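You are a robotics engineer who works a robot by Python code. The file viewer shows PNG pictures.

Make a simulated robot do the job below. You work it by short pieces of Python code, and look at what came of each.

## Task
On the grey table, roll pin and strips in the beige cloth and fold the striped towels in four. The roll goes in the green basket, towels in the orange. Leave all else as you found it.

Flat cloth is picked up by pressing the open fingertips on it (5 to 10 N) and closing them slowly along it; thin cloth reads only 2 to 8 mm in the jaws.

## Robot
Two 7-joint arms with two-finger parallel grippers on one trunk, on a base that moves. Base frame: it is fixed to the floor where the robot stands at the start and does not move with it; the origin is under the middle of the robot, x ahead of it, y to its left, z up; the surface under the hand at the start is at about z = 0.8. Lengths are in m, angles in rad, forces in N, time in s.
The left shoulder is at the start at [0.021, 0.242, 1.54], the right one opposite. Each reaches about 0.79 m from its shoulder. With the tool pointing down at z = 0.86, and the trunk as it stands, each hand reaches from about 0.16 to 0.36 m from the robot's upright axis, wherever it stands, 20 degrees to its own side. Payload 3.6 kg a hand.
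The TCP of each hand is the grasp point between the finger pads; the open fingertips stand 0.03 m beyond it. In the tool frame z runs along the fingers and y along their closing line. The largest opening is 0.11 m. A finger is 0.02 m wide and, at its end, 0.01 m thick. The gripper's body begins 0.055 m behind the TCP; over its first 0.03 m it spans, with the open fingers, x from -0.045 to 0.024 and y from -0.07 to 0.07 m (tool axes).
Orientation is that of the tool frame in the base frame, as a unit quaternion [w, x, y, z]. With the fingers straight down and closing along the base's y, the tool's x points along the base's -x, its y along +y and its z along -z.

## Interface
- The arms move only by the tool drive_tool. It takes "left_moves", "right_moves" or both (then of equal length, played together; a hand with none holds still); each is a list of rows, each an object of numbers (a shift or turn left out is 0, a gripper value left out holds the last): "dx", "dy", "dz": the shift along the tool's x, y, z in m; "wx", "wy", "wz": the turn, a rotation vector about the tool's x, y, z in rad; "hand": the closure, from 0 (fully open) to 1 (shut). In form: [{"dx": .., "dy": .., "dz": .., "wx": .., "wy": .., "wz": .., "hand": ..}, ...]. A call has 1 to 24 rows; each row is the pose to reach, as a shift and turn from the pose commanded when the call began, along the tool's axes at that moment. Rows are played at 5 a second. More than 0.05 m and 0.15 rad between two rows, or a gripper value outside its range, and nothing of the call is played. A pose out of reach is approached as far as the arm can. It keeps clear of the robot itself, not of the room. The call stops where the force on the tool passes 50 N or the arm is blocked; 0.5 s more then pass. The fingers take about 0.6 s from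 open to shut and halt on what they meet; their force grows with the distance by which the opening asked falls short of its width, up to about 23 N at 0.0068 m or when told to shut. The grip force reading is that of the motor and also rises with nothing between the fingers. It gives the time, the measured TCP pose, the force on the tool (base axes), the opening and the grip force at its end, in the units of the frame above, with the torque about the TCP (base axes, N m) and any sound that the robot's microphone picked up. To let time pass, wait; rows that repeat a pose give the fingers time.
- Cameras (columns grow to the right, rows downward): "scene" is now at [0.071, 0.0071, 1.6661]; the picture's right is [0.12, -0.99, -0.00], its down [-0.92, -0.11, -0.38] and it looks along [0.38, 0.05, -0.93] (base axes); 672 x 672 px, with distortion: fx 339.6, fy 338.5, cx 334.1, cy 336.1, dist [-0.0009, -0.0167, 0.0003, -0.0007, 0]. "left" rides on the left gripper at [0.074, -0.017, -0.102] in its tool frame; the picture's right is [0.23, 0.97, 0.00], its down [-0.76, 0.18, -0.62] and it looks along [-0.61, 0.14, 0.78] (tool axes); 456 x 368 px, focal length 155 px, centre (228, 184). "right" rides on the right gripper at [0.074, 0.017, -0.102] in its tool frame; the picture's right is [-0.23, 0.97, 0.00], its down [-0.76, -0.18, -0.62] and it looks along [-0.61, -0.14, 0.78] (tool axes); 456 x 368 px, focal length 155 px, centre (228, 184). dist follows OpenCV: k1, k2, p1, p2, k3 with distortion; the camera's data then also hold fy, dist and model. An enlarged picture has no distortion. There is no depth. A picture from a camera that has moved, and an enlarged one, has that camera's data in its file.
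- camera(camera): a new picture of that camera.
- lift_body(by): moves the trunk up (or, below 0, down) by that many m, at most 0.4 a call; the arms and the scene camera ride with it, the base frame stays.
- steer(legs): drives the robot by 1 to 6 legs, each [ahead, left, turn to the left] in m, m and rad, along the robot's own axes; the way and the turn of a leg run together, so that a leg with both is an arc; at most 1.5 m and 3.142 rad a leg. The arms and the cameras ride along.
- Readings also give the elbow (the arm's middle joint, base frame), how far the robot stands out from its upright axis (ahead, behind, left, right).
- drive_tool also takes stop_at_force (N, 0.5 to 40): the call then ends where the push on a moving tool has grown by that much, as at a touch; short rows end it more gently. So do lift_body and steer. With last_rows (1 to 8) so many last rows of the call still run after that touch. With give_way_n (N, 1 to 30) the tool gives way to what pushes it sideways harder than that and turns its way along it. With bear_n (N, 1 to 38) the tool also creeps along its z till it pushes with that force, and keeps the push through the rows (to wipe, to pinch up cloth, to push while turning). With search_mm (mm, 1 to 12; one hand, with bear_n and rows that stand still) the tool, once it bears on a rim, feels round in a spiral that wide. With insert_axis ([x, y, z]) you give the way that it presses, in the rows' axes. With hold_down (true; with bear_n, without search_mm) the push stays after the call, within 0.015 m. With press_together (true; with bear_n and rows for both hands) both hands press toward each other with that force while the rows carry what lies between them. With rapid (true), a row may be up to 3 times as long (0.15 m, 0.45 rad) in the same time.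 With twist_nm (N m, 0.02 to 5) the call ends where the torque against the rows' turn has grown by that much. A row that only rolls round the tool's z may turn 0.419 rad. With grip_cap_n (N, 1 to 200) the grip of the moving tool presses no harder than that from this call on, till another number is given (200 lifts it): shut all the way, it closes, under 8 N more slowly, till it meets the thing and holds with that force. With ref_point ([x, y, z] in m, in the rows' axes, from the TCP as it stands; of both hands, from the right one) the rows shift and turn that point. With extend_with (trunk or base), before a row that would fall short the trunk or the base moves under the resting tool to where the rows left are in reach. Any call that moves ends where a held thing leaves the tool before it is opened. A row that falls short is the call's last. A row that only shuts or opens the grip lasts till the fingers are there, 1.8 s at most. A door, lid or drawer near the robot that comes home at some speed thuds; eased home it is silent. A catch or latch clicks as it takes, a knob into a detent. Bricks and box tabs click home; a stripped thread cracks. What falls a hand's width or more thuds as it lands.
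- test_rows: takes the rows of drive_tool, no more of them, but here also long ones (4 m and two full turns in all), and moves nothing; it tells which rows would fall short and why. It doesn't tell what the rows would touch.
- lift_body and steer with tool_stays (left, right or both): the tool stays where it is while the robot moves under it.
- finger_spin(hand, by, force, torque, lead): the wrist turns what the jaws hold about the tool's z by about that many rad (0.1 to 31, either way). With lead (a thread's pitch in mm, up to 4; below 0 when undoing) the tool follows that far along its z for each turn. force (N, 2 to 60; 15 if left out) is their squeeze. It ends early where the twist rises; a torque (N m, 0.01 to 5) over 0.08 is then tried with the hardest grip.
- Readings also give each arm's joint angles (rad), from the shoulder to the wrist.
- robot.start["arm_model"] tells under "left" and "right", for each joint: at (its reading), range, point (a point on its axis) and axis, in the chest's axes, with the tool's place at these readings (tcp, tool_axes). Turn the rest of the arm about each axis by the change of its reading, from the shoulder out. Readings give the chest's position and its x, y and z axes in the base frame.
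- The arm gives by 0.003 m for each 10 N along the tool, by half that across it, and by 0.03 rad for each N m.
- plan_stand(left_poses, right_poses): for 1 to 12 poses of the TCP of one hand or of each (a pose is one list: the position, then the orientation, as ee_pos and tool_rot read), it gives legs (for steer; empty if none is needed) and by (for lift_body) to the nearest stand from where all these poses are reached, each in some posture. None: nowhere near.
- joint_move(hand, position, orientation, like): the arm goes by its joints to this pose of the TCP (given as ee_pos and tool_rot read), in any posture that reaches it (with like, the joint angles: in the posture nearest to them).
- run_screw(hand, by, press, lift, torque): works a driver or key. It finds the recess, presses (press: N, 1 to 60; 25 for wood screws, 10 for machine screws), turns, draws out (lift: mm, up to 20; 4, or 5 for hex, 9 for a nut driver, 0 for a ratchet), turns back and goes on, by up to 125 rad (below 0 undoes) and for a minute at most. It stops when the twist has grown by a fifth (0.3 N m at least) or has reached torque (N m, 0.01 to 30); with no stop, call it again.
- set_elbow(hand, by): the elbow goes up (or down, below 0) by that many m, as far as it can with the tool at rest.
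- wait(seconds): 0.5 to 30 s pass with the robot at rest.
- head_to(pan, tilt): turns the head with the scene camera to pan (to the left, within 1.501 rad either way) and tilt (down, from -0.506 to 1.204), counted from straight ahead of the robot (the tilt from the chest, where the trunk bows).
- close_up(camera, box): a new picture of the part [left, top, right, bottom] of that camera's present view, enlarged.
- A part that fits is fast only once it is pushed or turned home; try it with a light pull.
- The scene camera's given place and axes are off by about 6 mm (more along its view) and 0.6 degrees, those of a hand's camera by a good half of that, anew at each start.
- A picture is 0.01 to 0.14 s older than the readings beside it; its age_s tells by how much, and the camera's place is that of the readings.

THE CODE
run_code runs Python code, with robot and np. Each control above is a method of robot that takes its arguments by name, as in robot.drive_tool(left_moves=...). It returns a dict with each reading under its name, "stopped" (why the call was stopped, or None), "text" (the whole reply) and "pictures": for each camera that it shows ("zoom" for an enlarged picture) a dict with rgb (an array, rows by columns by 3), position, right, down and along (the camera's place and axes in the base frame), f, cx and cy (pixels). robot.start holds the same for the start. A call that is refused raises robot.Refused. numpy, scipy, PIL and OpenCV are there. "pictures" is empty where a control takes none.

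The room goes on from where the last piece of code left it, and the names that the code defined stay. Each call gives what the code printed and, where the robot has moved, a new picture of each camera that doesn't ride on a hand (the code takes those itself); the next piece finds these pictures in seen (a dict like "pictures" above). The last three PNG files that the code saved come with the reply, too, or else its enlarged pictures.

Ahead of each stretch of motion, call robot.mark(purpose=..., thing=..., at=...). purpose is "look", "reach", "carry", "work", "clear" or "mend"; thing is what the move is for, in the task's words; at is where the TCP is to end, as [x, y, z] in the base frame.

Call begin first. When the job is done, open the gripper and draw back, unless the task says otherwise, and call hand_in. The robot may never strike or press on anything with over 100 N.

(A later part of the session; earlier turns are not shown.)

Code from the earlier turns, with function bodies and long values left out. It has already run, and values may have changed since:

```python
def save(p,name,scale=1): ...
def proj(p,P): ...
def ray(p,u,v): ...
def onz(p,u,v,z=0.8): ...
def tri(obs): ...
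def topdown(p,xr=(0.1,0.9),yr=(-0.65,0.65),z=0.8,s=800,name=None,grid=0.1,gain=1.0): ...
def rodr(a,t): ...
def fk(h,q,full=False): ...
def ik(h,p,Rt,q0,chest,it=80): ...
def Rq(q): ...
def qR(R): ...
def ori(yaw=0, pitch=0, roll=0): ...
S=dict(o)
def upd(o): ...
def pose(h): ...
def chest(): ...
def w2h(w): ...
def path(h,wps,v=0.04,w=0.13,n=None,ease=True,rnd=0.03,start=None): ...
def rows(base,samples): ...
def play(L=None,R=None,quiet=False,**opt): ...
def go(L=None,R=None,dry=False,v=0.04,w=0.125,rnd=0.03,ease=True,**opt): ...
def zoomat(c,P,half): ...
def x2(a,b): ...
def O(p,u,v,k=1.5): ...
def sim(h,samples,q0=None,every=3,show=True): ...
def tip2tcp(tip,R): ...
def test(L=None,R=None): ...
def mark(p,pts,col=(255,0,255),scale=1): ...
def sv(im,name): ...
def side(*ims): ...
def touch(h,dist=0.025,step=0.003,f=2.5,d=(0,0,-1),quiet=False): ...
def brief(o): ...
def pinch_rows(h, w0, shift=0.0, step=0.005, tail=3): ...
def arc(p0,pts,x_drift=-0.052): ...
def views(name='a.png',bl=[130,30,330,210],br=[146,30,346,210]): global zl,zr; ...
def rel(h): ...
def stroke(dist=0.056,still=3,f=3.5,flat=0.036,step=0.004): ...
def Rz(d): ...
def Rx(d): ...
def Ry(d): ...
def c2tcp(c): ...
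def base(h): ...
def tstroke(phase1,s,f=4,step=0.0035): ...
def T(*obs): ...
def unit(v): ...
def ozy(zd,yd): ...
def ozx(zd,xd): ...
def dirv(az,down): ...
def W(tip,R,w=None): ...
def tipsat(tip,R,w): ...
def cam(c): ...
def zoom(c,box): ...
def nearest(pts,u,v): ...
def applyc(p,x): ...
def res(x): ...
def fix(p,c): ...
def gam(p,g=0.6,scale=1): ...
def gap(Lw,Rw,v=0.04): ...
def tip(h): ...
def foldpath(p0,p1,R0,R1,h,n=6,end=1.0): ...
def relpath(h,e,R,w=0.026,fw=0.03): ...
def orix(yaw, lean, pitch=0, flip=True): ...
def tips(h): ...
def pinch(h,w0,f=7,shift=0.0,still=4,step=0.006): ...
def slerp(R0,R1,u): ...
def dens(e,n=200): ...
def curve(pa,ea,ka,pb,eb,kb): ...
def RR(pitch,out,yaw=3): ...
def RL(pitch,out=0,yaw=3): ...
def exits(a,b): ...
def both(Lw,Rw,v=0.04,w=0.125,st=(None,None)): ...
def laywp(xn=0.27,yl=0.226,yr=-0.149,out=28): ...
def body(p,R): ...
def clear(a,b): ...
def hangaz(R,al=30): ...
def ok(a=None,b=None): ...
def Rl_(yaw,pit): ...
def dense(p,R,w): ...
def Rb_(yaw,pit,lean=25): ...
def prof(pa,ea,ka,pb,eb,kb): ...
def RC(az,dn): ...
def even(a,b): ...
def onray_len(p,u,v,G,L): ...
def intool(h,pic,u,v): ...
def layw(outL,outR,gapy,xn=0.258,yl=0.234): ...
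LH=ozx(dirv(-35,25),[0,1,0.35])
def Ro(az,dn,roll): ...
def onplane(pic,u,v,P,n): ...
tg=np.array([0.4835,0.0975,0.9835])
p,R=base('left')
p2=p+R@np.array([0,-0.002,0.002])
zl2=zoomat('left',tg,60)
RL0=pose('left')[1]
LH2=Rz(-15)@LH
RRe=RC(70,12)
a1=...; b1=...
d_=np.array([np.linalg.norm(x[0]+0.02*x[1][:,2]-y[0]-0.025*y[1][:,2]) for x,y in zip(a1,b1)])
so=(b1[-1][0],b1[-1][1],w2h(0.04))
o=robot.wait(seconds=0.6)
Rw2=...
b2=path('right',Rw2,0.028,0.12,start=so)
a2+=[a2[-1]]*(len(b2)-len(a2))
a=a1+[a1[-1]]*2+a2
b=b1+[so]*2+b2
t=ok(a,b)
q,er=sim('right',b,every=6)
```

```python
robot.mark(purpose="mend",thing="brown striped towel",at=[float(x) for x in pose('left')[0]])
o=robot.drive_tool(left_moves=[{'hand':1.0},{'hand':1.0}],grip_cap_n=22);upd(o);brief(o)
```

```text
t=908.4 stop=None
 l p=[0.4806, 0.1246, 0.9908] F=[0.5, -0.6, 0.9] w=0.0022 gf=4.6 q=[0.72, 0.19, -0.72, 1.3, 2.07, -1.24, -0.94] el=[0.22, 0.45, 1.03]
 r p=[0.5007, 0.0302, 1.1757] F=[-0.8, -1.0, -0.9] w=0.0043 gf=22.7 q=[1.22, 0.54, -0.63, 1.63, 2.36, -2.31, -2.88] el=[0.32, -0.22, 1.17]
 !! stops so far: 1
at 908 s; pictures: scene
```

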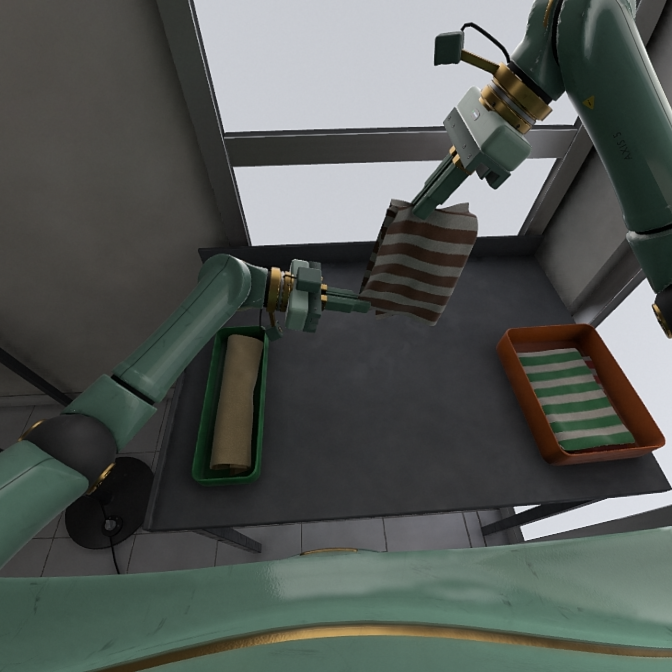

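```python
robot.mark(purpose="mend",thing="brown striped towel",at=[float(x) for x in a[-1][0]])
n1=len(a1)+2
o=play(a[:n1],b[:n1],grip_cap_n=200)
if not o['stopped'] and o['left_grip_width']<0.003:
    t=ok(a[n1:],b[n1:]);print(t)
    o=play(a[n1:],b[n1:]);upd(robot.wait(seconds=2.5))
Pc=np.array([0.53,0.13,0.97])
zs=zoomat('scene',Pc,75);zr=zoomat('right',Pc,85);zl=zoomat('left',tip('left'),50)
sv(gam(zs,0.6,1.5),'a.png');sv(gam(zr,0.55,2.5),'b.png');sv(gam(zl,0.6,1.5),'c.png')
```

```text
t=911.3 stop=None
 l p=[0.5089, 0.2145, 1.1746] F=[0.7, -1.0, 0.1] w=0.0022 gf=4.7 q=[1.03, 0.47, -0.69, 1.79, 1.73, -1.34, -0.92] el=[0.26, 0.54, 1.12]
 r p=[0.502, 0.0307, 1.1612] F=[-0.9, -1.0, -0.3] w=0.0402 gf=0.0 q=[1.14, 0.55, -0.59, 1.72, 2.2, -2.25, -2.75] el=[0.31, -0.22, 1.15]
 !! stops so far: 1
right hand would fall short: row 23, 24 (row 23: joint 6, 7 at its end (1 is at the shoulder); short by 0.005 m and 3.019 rad; another posture of the arm reaches the last pose; with extend_with the robot looks for a place from which the rows are in reach)
t=919.2 stop=None
 l p=[0.5583, 0.1905, 1.3479] F=[0.6, -0.1, 0.0] w=0.0022 gf=4.8 q=[1.46, 0.3, -0.71, 1.59, 1.59, -1.47, -1.11] el=[0.32, 0.49, 1.23]
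 r p=[0.49, -0.0322, 0.9965] F=[-1.8, -2.8, -0.5] w=0.0373 gf=0.1 q=[0.32, 0.75, -0.34, 1.63, 2.34, -1.04, -1.07] el=[0.15, -0.29, 1.04]
 !! stops so far: 1
at 922 s; pictures: scene, a.png, b.png, c.png
```

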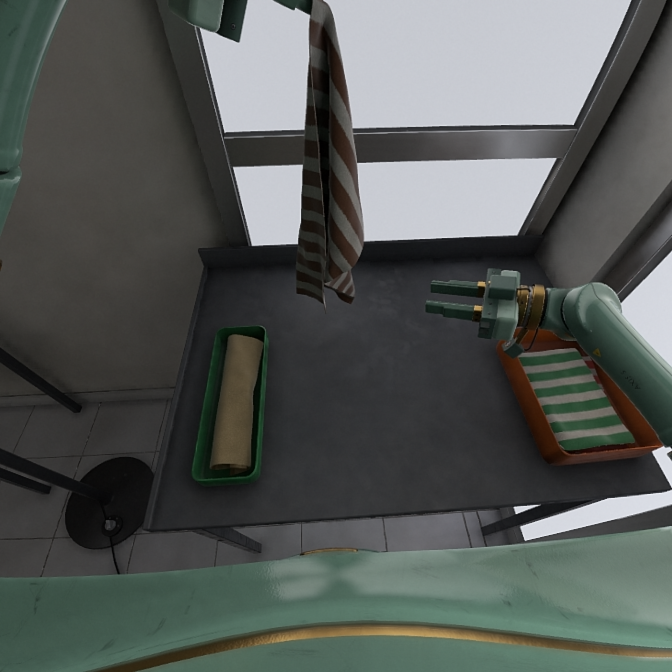

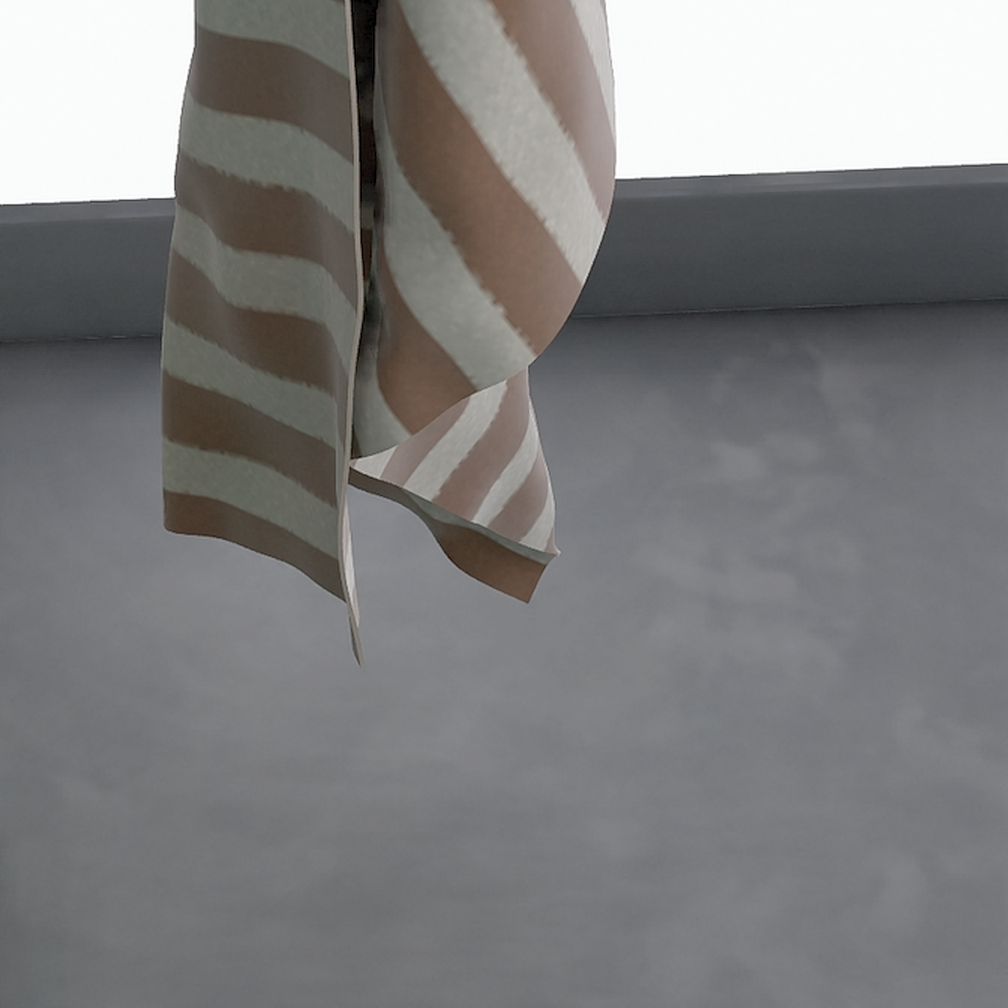

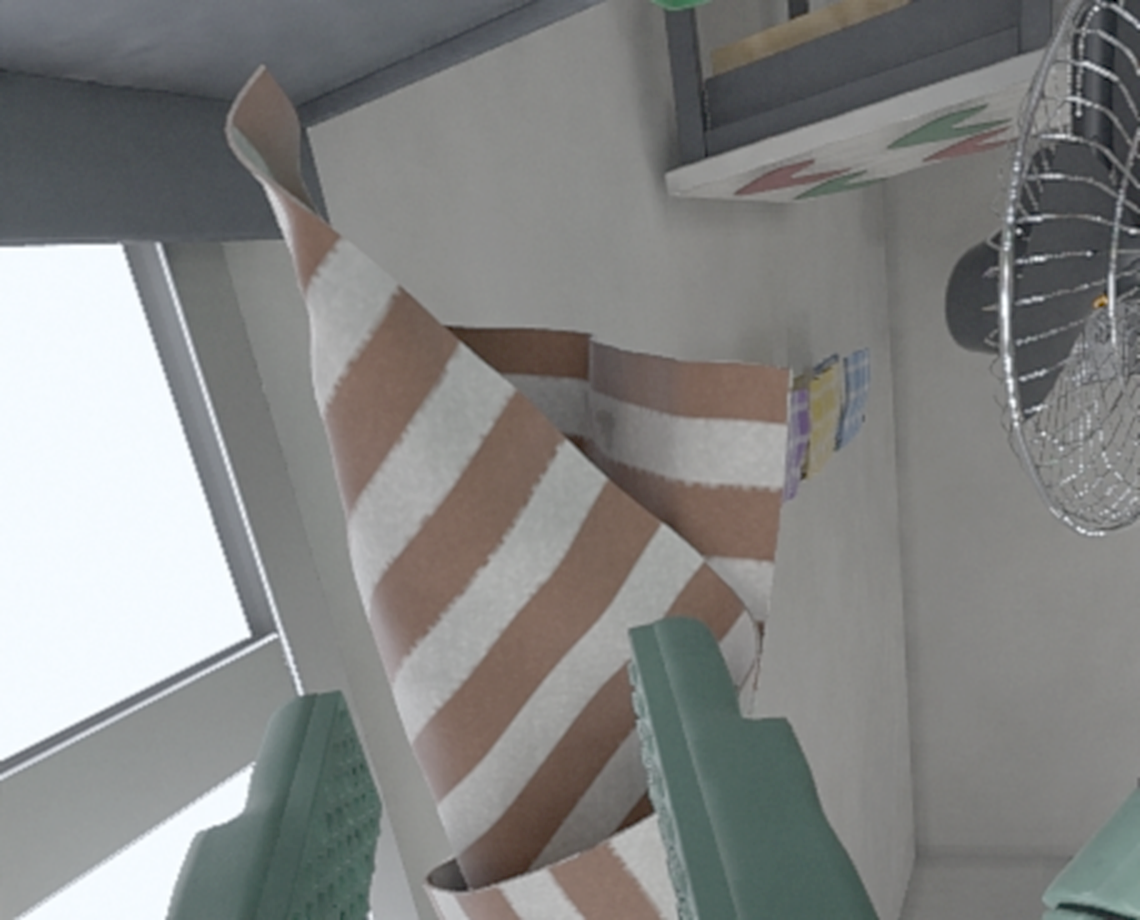

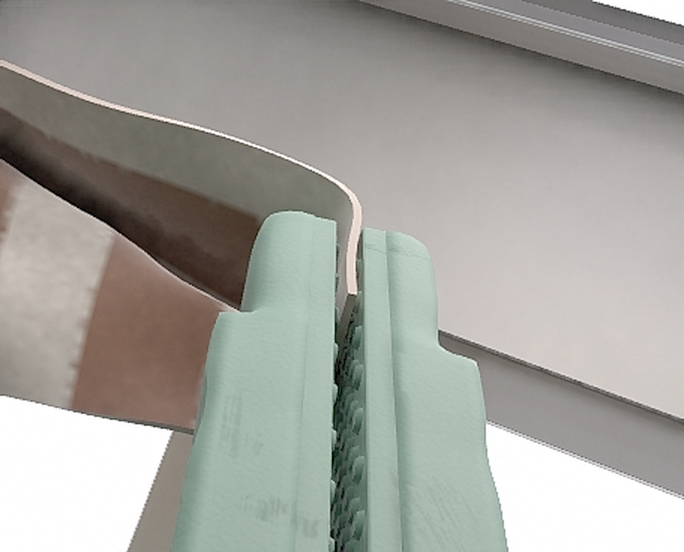

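```python
C=T((zs,361,665,1.5),(zr,790,368,2.5));k=T((zs,345,600,1.5),(zr,700,360,2.5))
e=curve(zs,[(355,640),(346,603),(300,570),(250,547)],1.5,zr,np.array([(790,368),(700,360),(640,350),(592,340),(590,333),(450,326)]),2.5)
e2=curve(zr,[(787,423),(782,490),(773,560)],2.5,zs,np.array([(361,665),(357,610),(348,520),(352,380),(360,300)]),1.5)
G0=tip('left');print(G0)
```

```text
[0.4807 0.1668 0.9626] [0. 0.]
[0.5054 0.1718 0.957 ] [0.0016 0.0016]
[0.492 0.169 0.959] 0.0 25
[0.509 0.171 0.954] 0.0 63
[0.524 0.184 0.95 ] 0.0 89
[0.535 0.198 0.947] 0.0 103
[0.483 0.167 0.975] 0.0 21
[0.486 0.168 0.992] 0.0 50
[0.49 0.17 1.01] 0.0001 86
[0.5758 0.1697 1.3351]
at 922 s; pictures: none, as the robot has not moved
```

```python
yaw=42;G=np.array([0.575,0.17,1.335]);R3=Rz(yaw)@LH2;Cn=G+Rz(yaw)@(C-G0)
Rg=RC(53,13);tg=Cn+0.025*Rg[:,2]-0.011*Rg[:,0]
a,b=both([W(G,R3)],[W(tg-0.075*Rg[:,2],Rg)],w=0.075)
t=ok(a,b);print(len(a),t,np.round(tg,3));q,er=sim('right',b,every=20)
b2=path('right',[W(tg,Rg)],0.02,0.1,start=b[-1]);q,er=sim('right',b2,q0=q,every=20)
if 'every row' in t:
    robot.mark(purpose="mend",thing="brown striped towel",at=[float(x) for x in b[-1][0]])
    o=play(a,b);upd(robot.wait(seconds=3))
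    zs=zoomat('scene',Cn,45);zr=zoomat('right',Cn,50)
    sv(gam(zs,0.6,1.5),'a.png');sv(gam(zr,0.55,2.5),'b.png')
```

```text
12 every row is in reach [0.522 0.126 0.968]
r 0 [ 0.488 -0.028  0.996] el [ 0.15 -0.29  1.04] q [ 0.3   0.75 -0.34  1.65  2.31 -1.01 -1.06] err 0.0003
r 11 [0.461 0.044 0.991] el [ 0.12 -0.28  1.03] q [ 0.19  0.71 -0.49  1.99  1.37 -0.46 -0.48] err 0.0000
r 0 [0.469 0.055 0.988] el [ 0.13 -0.27  1.02] q [ 0.22  0.67 -0.51  1.95  1.35 -0.48 -0.46] err 0.0000
r 4 [0.505 0.102 0.974] el [ 0.16 -0.21  1.  ] q [ 0.35  0.49 -0.58  1.78  1.28 -0.51 -0.47] err 0.0000
t=924.4 stop=None
 l p=[0.5481, 0.1732, 1.3481] F=[0.7, -0.2, 0.6] w=0.0022 gf=5.0 q=[1.6, 0.13, -0.98, 1.72, 1.18, -2.04, -0.02] el=[0.33, 0.43, 1.27]
 r p=[0.4603, 0.0441, 0.9905] F=[-2.0, -2.6, 0.1] w=0.0373 gf=0.1 q=[0.18, 0.7, -0.47, 1.99, 1.37, -0.48, -0.48] el=[0.11, -0.27, 1.02]
 !! stops so far: 1
at 928 s; pictures: scene, a.png, b.png
```

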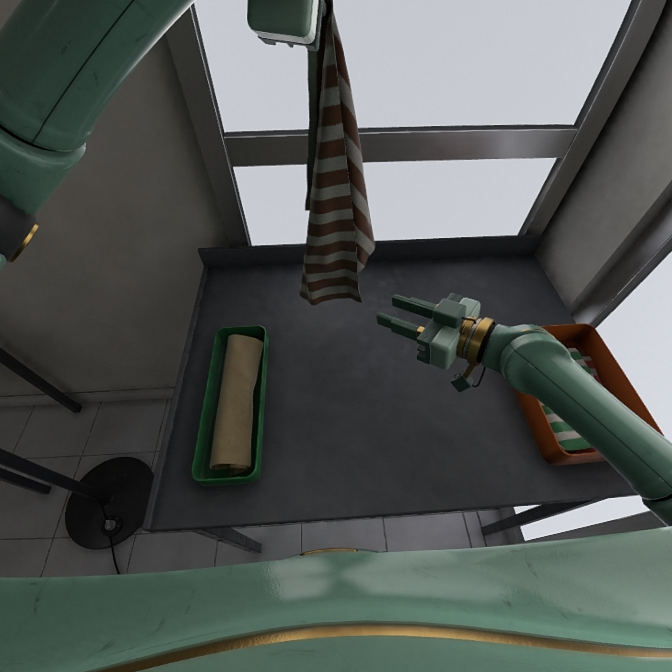

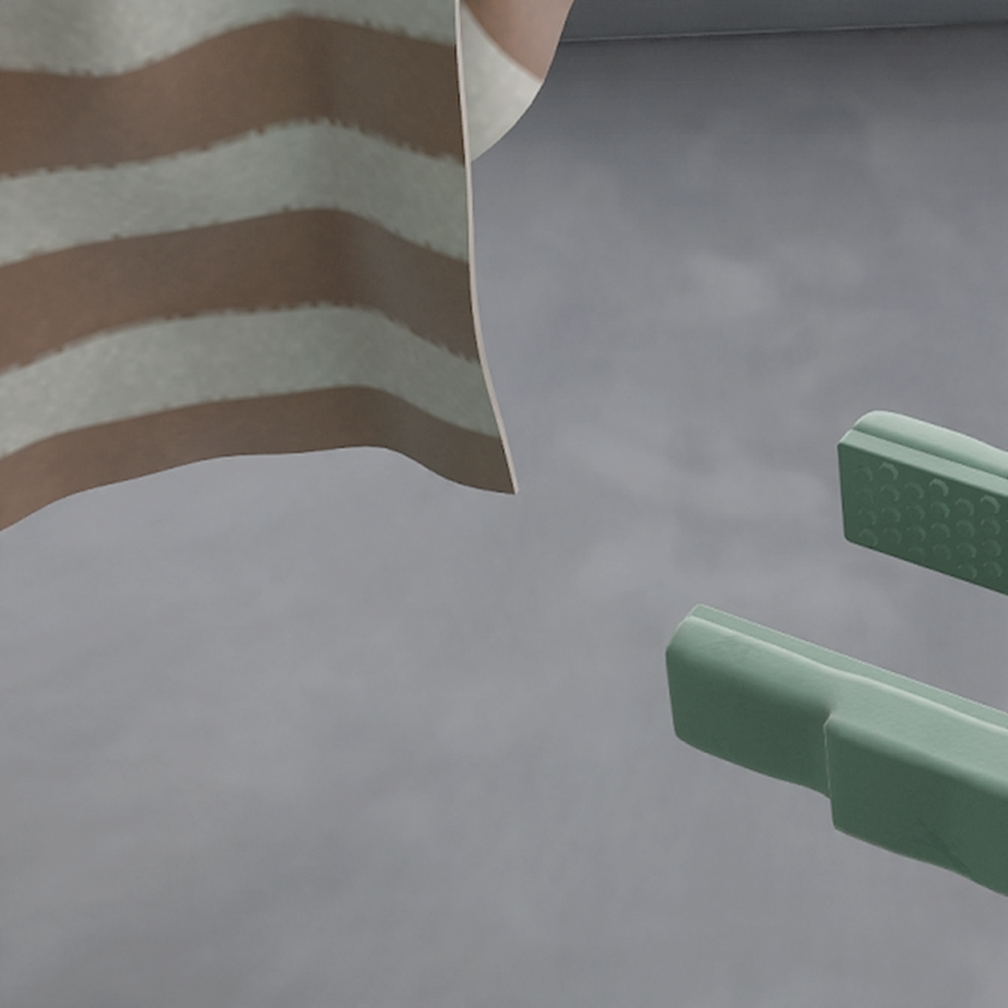

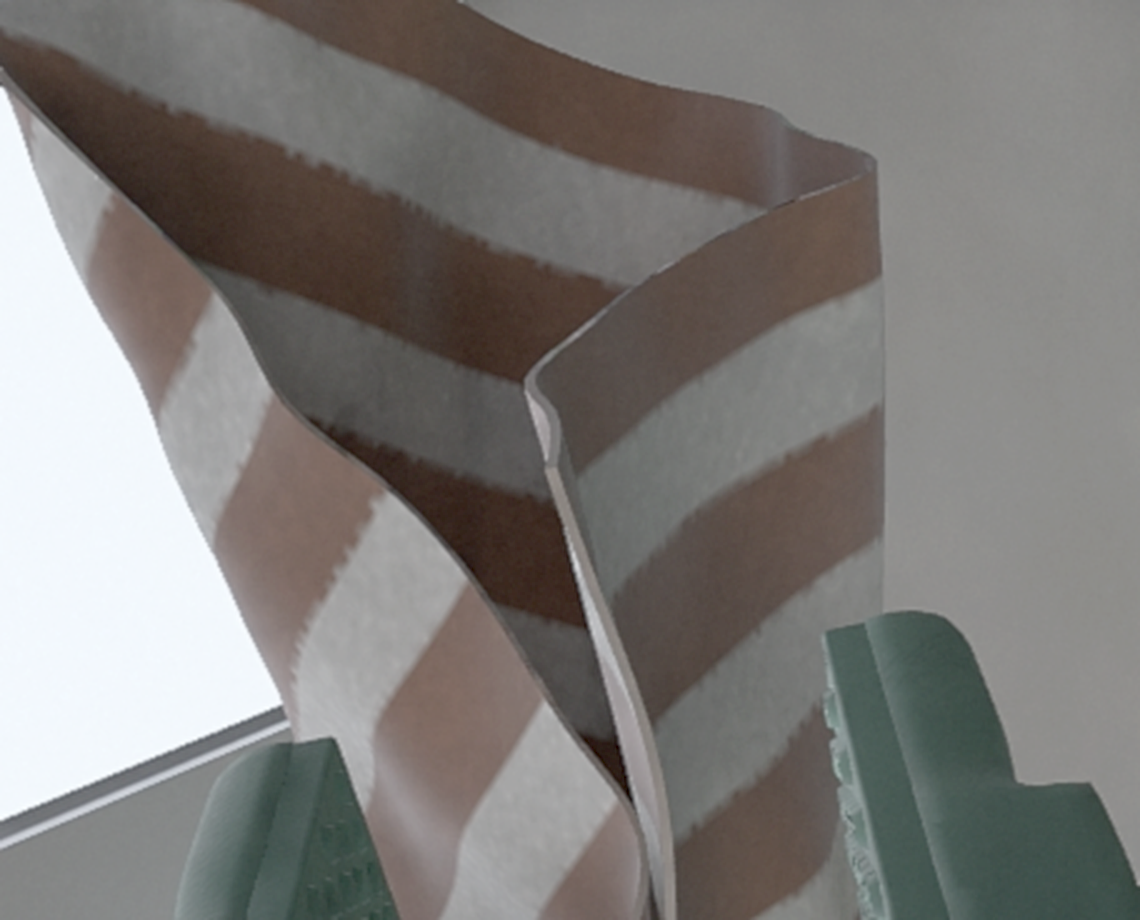

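```python
C=T((zs,517,492,1.5),(zr,550,468,2.5));k=T((zs,385,447,1.5),(zr,530,380,2.5));b2_=T((zs,483,365,1.5),(zr,635,690,2.5))
p,R=pose('right');print(np.round((np.array([C,k,b2_])-p)@R,4))
ct=(C-p)@R;tg=p+R@(ct+np.array([-0.0105,0.001,0.027]))
b=path('right',[W(tg,Rg)],0.018,0.08);t=ok(None,b);print(t,np.round(tg,3))
if 'every row' in t and abs(ct[1])<0.02:
    robot.mark(purpose="mend",thing="brown striped towel",at=[float(x) for x in b[-1][0]])
    o=play(None,b);upd(robot.wait(seconds=0.6))
    zs2=zoomat('scene',tg,40);zr2=zoomat('right',tg,60)
    sv(gam(zs2,0.6,1.5),'a.png');sv(gam(zr2,0.6,2.5),'b.png')
```

```text
[0.5079 0.1024 0.963 ] [0.0004 0.0004]
[0.525  0.1218 0.9552] [0.0003 0.0003]
[0.5097 0.1098 0.9893] [0.0008 0.0008]
[[ 0.0099 -0.0029  0.0793]
 [ 0.0117 -0.0048  0.1061]
 [-0.0173  0.      0.0801]]
every row is in reach [0.524 0.126 0.967]
t=930.0 stop=None
 l p=[0.5482, 0.1734, 1.3479] F=[0.4, -0.3, 0.5] w=0.0022 gf=4.8 q=[1.6, 0.13, -0.97, 1.72, 1.18, -2.04, -0.03] el=[0.33, 0.43, 1.27]
 r p=[0.5068, 0.1019, 0.9738] F=[-2.2, -2.5, 0.2] w=0.0373 gf=0.1 q=[0.35, 0.49, -0.57, 1.78, 1.28, -0.52, -0.47] el=[0.16, -0.21, 1.0]
 !! stops so far: 1
at 931 s; pictures: scene, a.png, b.png
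```

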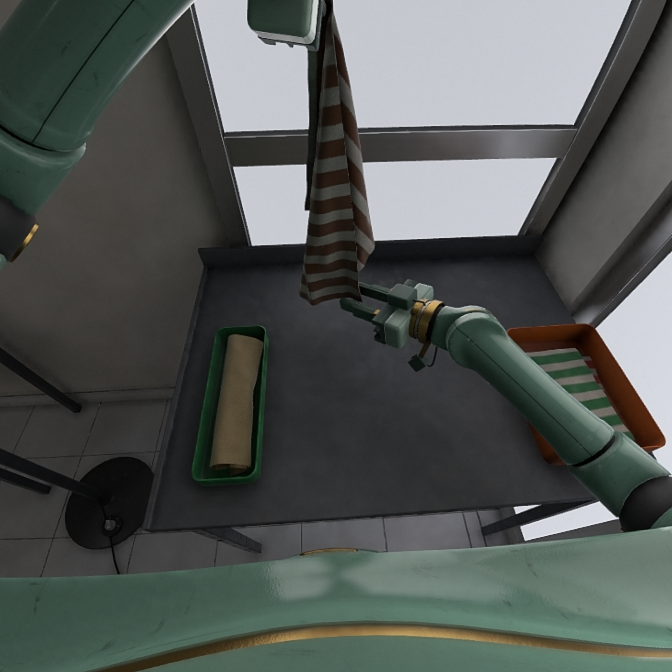

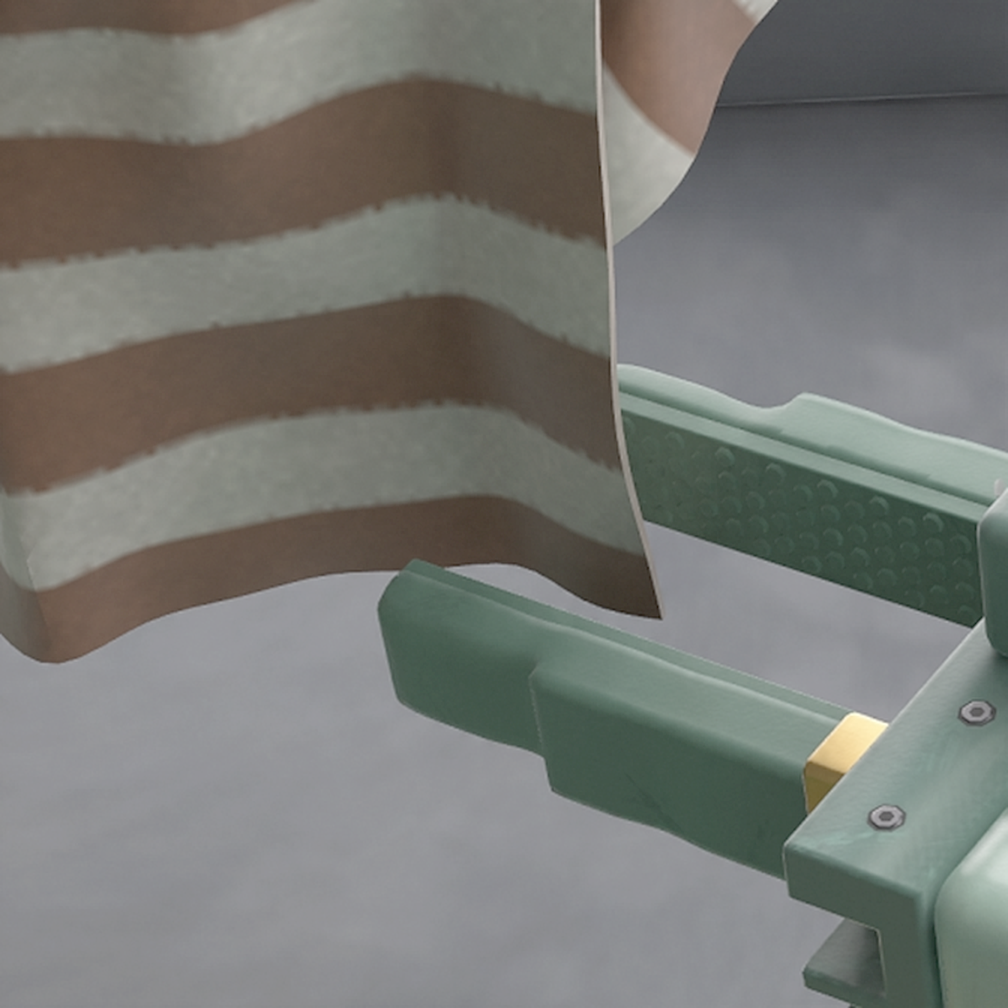

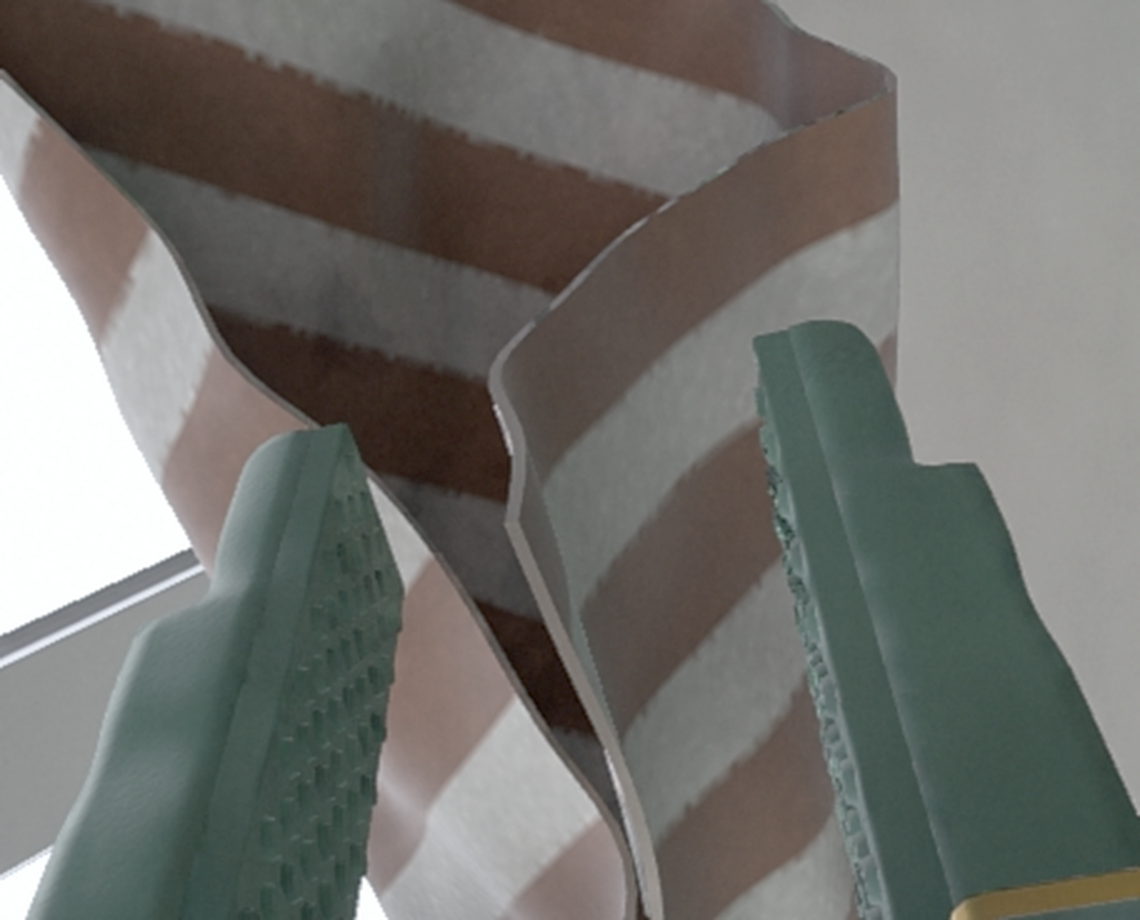

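```python
p,R=base('right')
robot.mark(purpose="mend",thing="brown striped towel",at=[float(x) for x in p])
o=play(None,[(p,R,w2h(0.018)),(p,R,1.0)],grip_cap_n=200)
RL0=pose('left')[1];RR0=pose('right')[1];outL,outR=3,3
RLe,RRe=RL(45,outL),RR(45,outR)
Lw=[W([0.57,0.20,1.285],slerp(RL0,RLe,0.33)),W([0.565,0.225,1.20],slerp(RL0,RLe,0.68)),W([0.56,0.231,1.10],RLe)]
Rw=[W([0.54,0.03,1.02],slerp(RR0,RRe,0.33)),W([0.562,-0.075,1.075],slerp(RR0,RRe,0.68)),W([0.579,-0.152,1.10],RRe)]
a,b=both(Lw,Rw,v=0.026,w=0.1)
t=ok(a,b);d_=np.array([np.linalg.norm(x[0]+0.005*x[1][:,2]-y[0]-0.005*y[1][:,2]) for x,y in zip(a,b)]);print(len(a),t,d_.round(3),clear(a,b).min())
q,er=sim('right',b,show=False);print(er[:,1].min())
if 'every row' in t and d_.max()<0.386 and o['right_grip_width']<0.003 and o['right_finger_force']>4:
    robot.mark(purpose="mend",thing="brown striped towel",at=[float(x) for x in b[-1][0]])
    o=play(a,b);upd(robot.wait(seconds=1.2))
    zs=zoom('scene',[220,110,580,400]);sv(gam(zs,0.7,1.5),'a.png')
    zl=zoomat('left',tip('left'),40);zr=zoomat('right',tip('right'),40);sv(side(gam(zl,0.7,1.5),gam(zr,0.7,1.5)),'b.png')
```

```text
t=931.6 stop=None
 l p=[0.5482, 0.1735, 1.3479] F=[0.2, -0.3, 0.5] w=0.0022 gf=4.5 q=[1.6, 0.13, -0.97, 1.72, 1.18, -2.04, -0.03] el=[0.33, 0.43, 1.27]
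 r p=[0.5067, 0.1018, 0.9738] F=[-1.9, -2.6, 0.2] w=0.0019 gf=23.4 q=[0.35, 0.49, -0.57, 1.78, 1.28, -0.52, -0.46] el=[0.16, -0.21, 1.0]
 !! stops so far: 1
17 every row is in reach [0.371 0.355 0.339 0.326 0.316 0.309 0.305 0.305 0.308 0.315 0.323 0.332
 0.342 0.354 0.366 0.375 0.381] 0.193
-0.3305734399626279
t=936.3 stop=None
 l p=[0.5381, 0.228, 1.1207] F=[0.6, -0.4, 0.6] w=0.0022 gf=4.3 q=[1.25, 0.25, -1.13, 1.78, 1.18, -2.16, 0.33] el=[0.31, 0.47, 1.16]
 r p=[0.5566, -0.1509, 1.1213] F=[-1.3, -0.9, 0.6] w=0.0019 gf=22.8 q=[0.89, 1.0, -0.64, 2.0, 1.23, -1.67, -0.32] el=[0.22, -0.33, 1.16]
 !! stops so far: 1
at 938 s; pictures: scene, a.png, b.png
```

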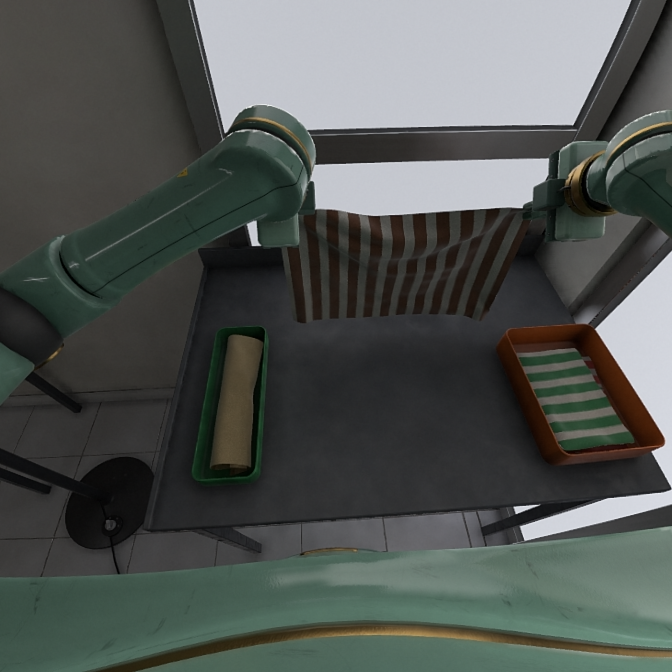

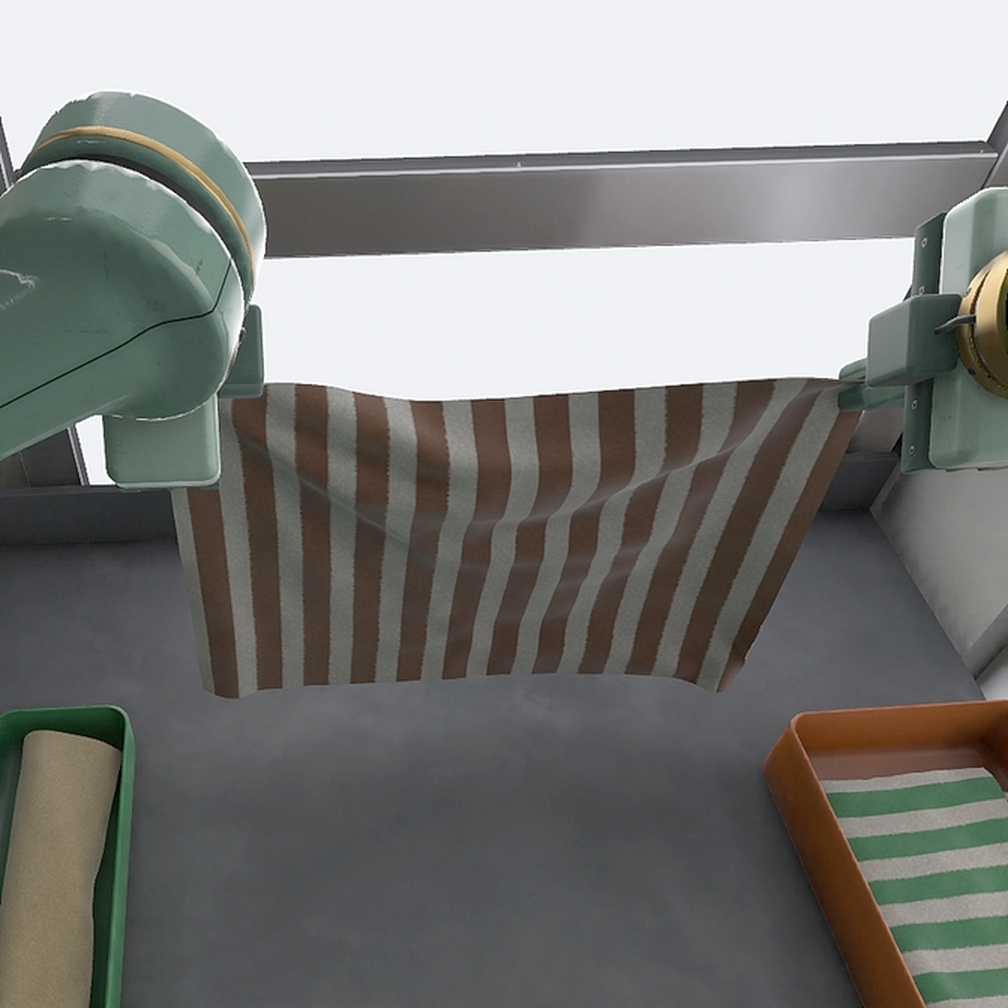

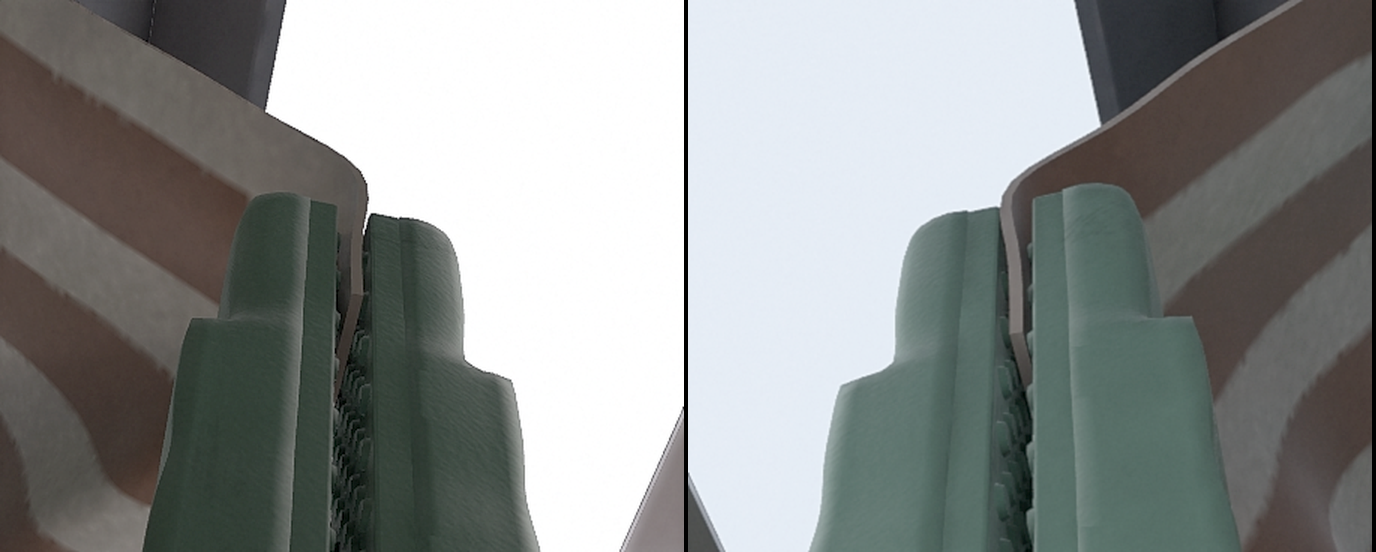

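```python
Lw,Rw=layw(outL,outR,0.3895,xn=0.26,yl=0.234)
a,b=both(Lw,Rw,v=0.025,w=0.1)
t=ok(a,b);print(len(a),t)
q,er=sim('right',b,show=False);print(er[:,1].min())
if 'every row' in t:
    robot.mark(purpose="mend",thing="brown striped towel",at=[float(x) for x in b[-1][0]])
    o=play(a,b)
    zs=zoom('scene',[230,250,590,560]);sv(gam(zs,0.7,1.5),'a.png')
    topdown(zs,(0.2,0.6),(-0.25,0.3),0.802,2000,'b.png',0.05,1.4)
    zl=zoomat('left',tip('left'),40);zr=zoomat('right',tip('right'),40);sv(side(gam(zl,0.7,1.5),gam(zr,0.7,1.5)),'c.png')
```

```text
19 every row is in reach
-0.3831074063481219
t=941.9 stop=None
 l p=[0.2532, 0.2179, 0.8557] F=[0.6, -0.3, 0.2] w=0.0022 gf=4.2 q=[0.66, 0.37, -1.46, 2.08, 1.26, -2.24, 0.76] el=[0.18, 0.49, 1.02]
 r p=[0.273, -0.1678, 0.8548] F=[-0.3, 0.0, 0.2] w=0.0019 gf=22.8 q=[0.17, 1.31, -0.91, 2.29, 0.98, -1.37, -0.08] el=[0.1, -0.38, 1.17]
 !! stops so far: 1
at 942 s; pictures: scene, a.png, b.png, c.png
```

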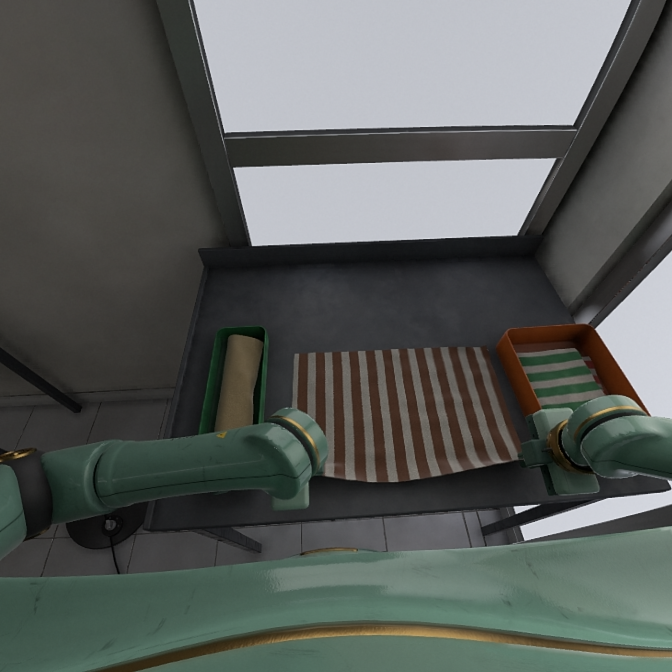

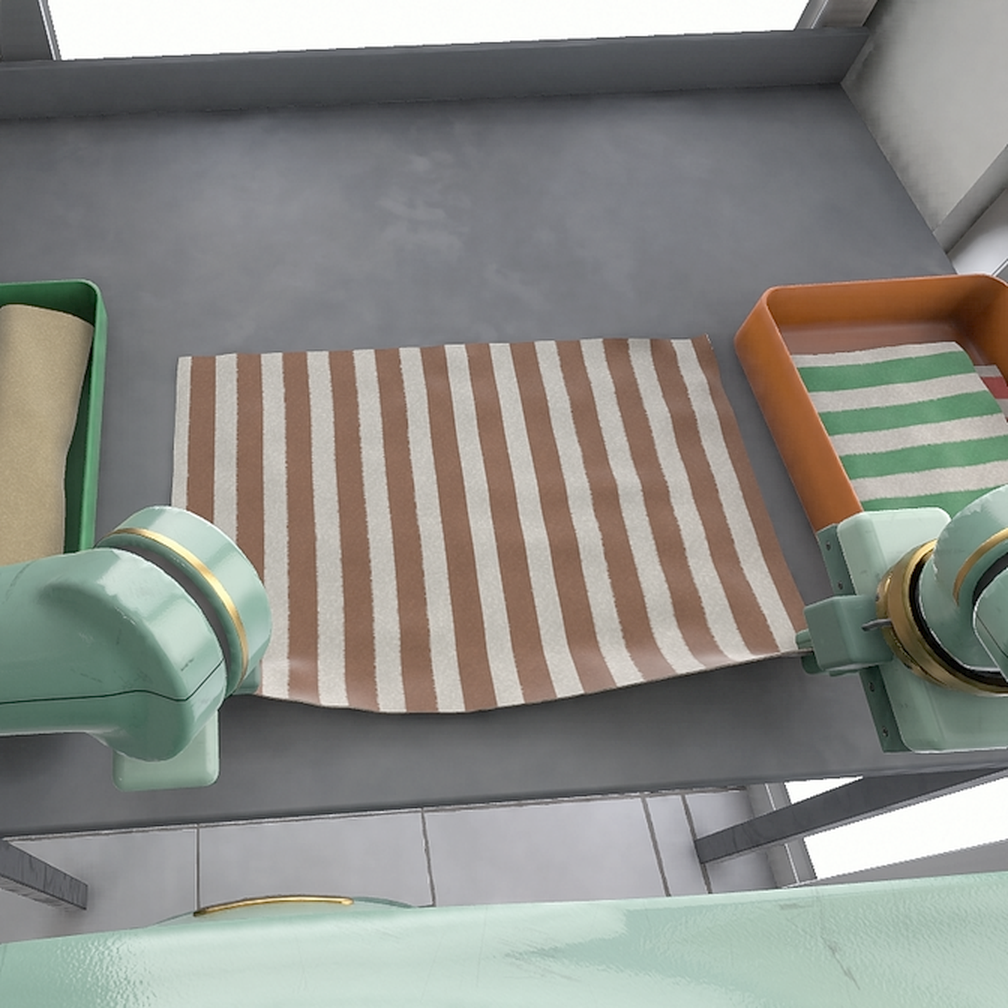

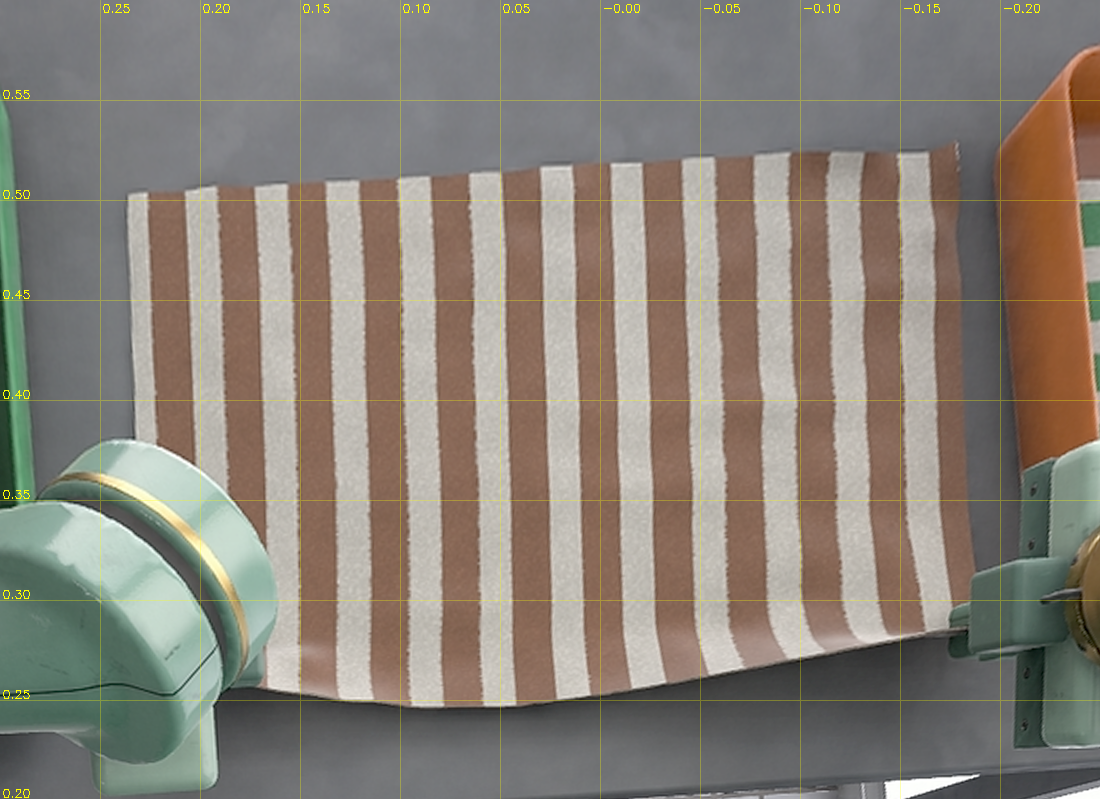

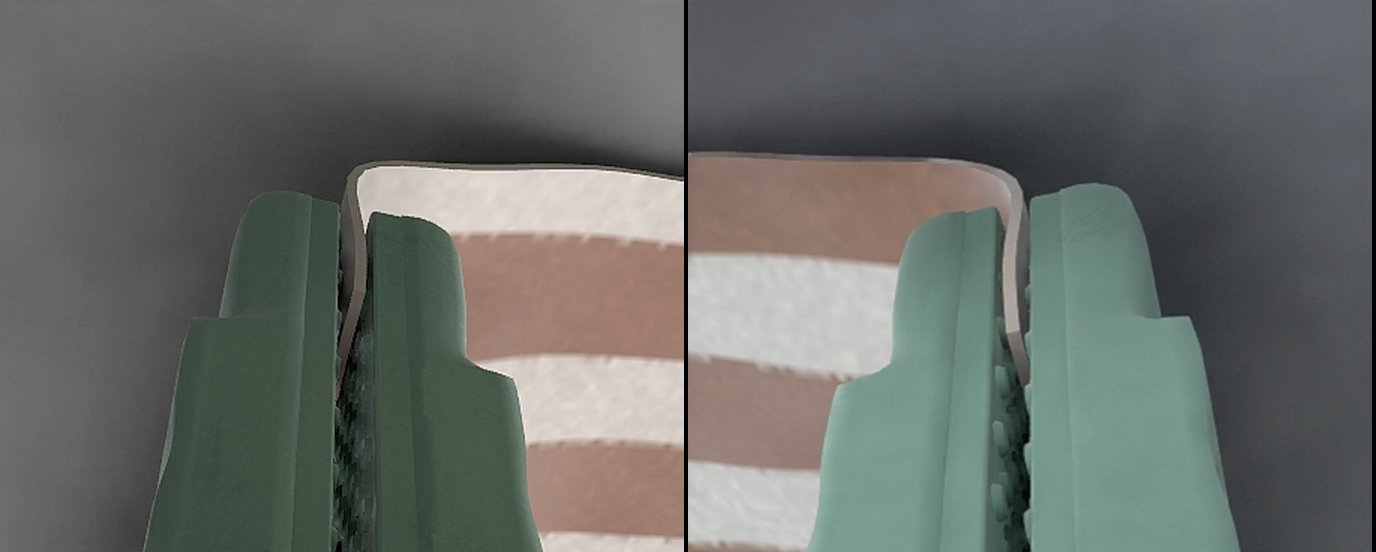

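```python
EL=np.array([0.4765,0.227,0.8180]);ER=np.array([0.493,-0.166,0.8175]);oL=9
Lw=foldpath(tip('left'),EL,RL(10,outL),RL(-11,oL,3),0.085);Rw=foldpath(tip('right'),ER,RR(10,outR),RR(-11,outR+1,3),0.085)
a,b=both(Lw,Rw,v=0.022,w=0.1)
t=ok(a,b);print(len(a),t)
q,er=sim('right',b,show=False);print(er[:,1].min())
if 'every row' in t:
    robot.mark(purpose="mend",thing="brown striped towel",at=[float(x) for x in b[-1][0]])
    o=play(a,b)
    zs=zoom('scene',[230,250,590,560]);sv(gam(zs,0.7,1.5),'a.png')
    zl=zoomat('left',tip('left'),70);zr=zoomat('right',tip('right'),70);sv(side(gam(zl,0.7,1.5),gam(zr,0.7,1.5)),'b.png')
```

```text
16 every row is in reach
-0.379971064509283
t=945.7 stop=None
 l p=[0.4829, 0.2227, 0.8478] F=[0.5, -0.3, 0.6] w=0.0022 gf=5.1 q=[1.04, -0.12, -1.09, 0.69, 1.46, -2.02, -0.21] el=[0.28, 0.35, 1.1]
 r p=[0.498, -0.1644, 0.8469] F=[-0.5, 0.2, -0.2] w=0.0019 gf=23.1 q=[0.87, 0.63, -0.91, 1.14, 1.62, -2.0, -0.56] el=[0.26, -0.24, 1.09]
 !! stops so far: 1
at 946 s; pictures: scene, a.png, b.png
```

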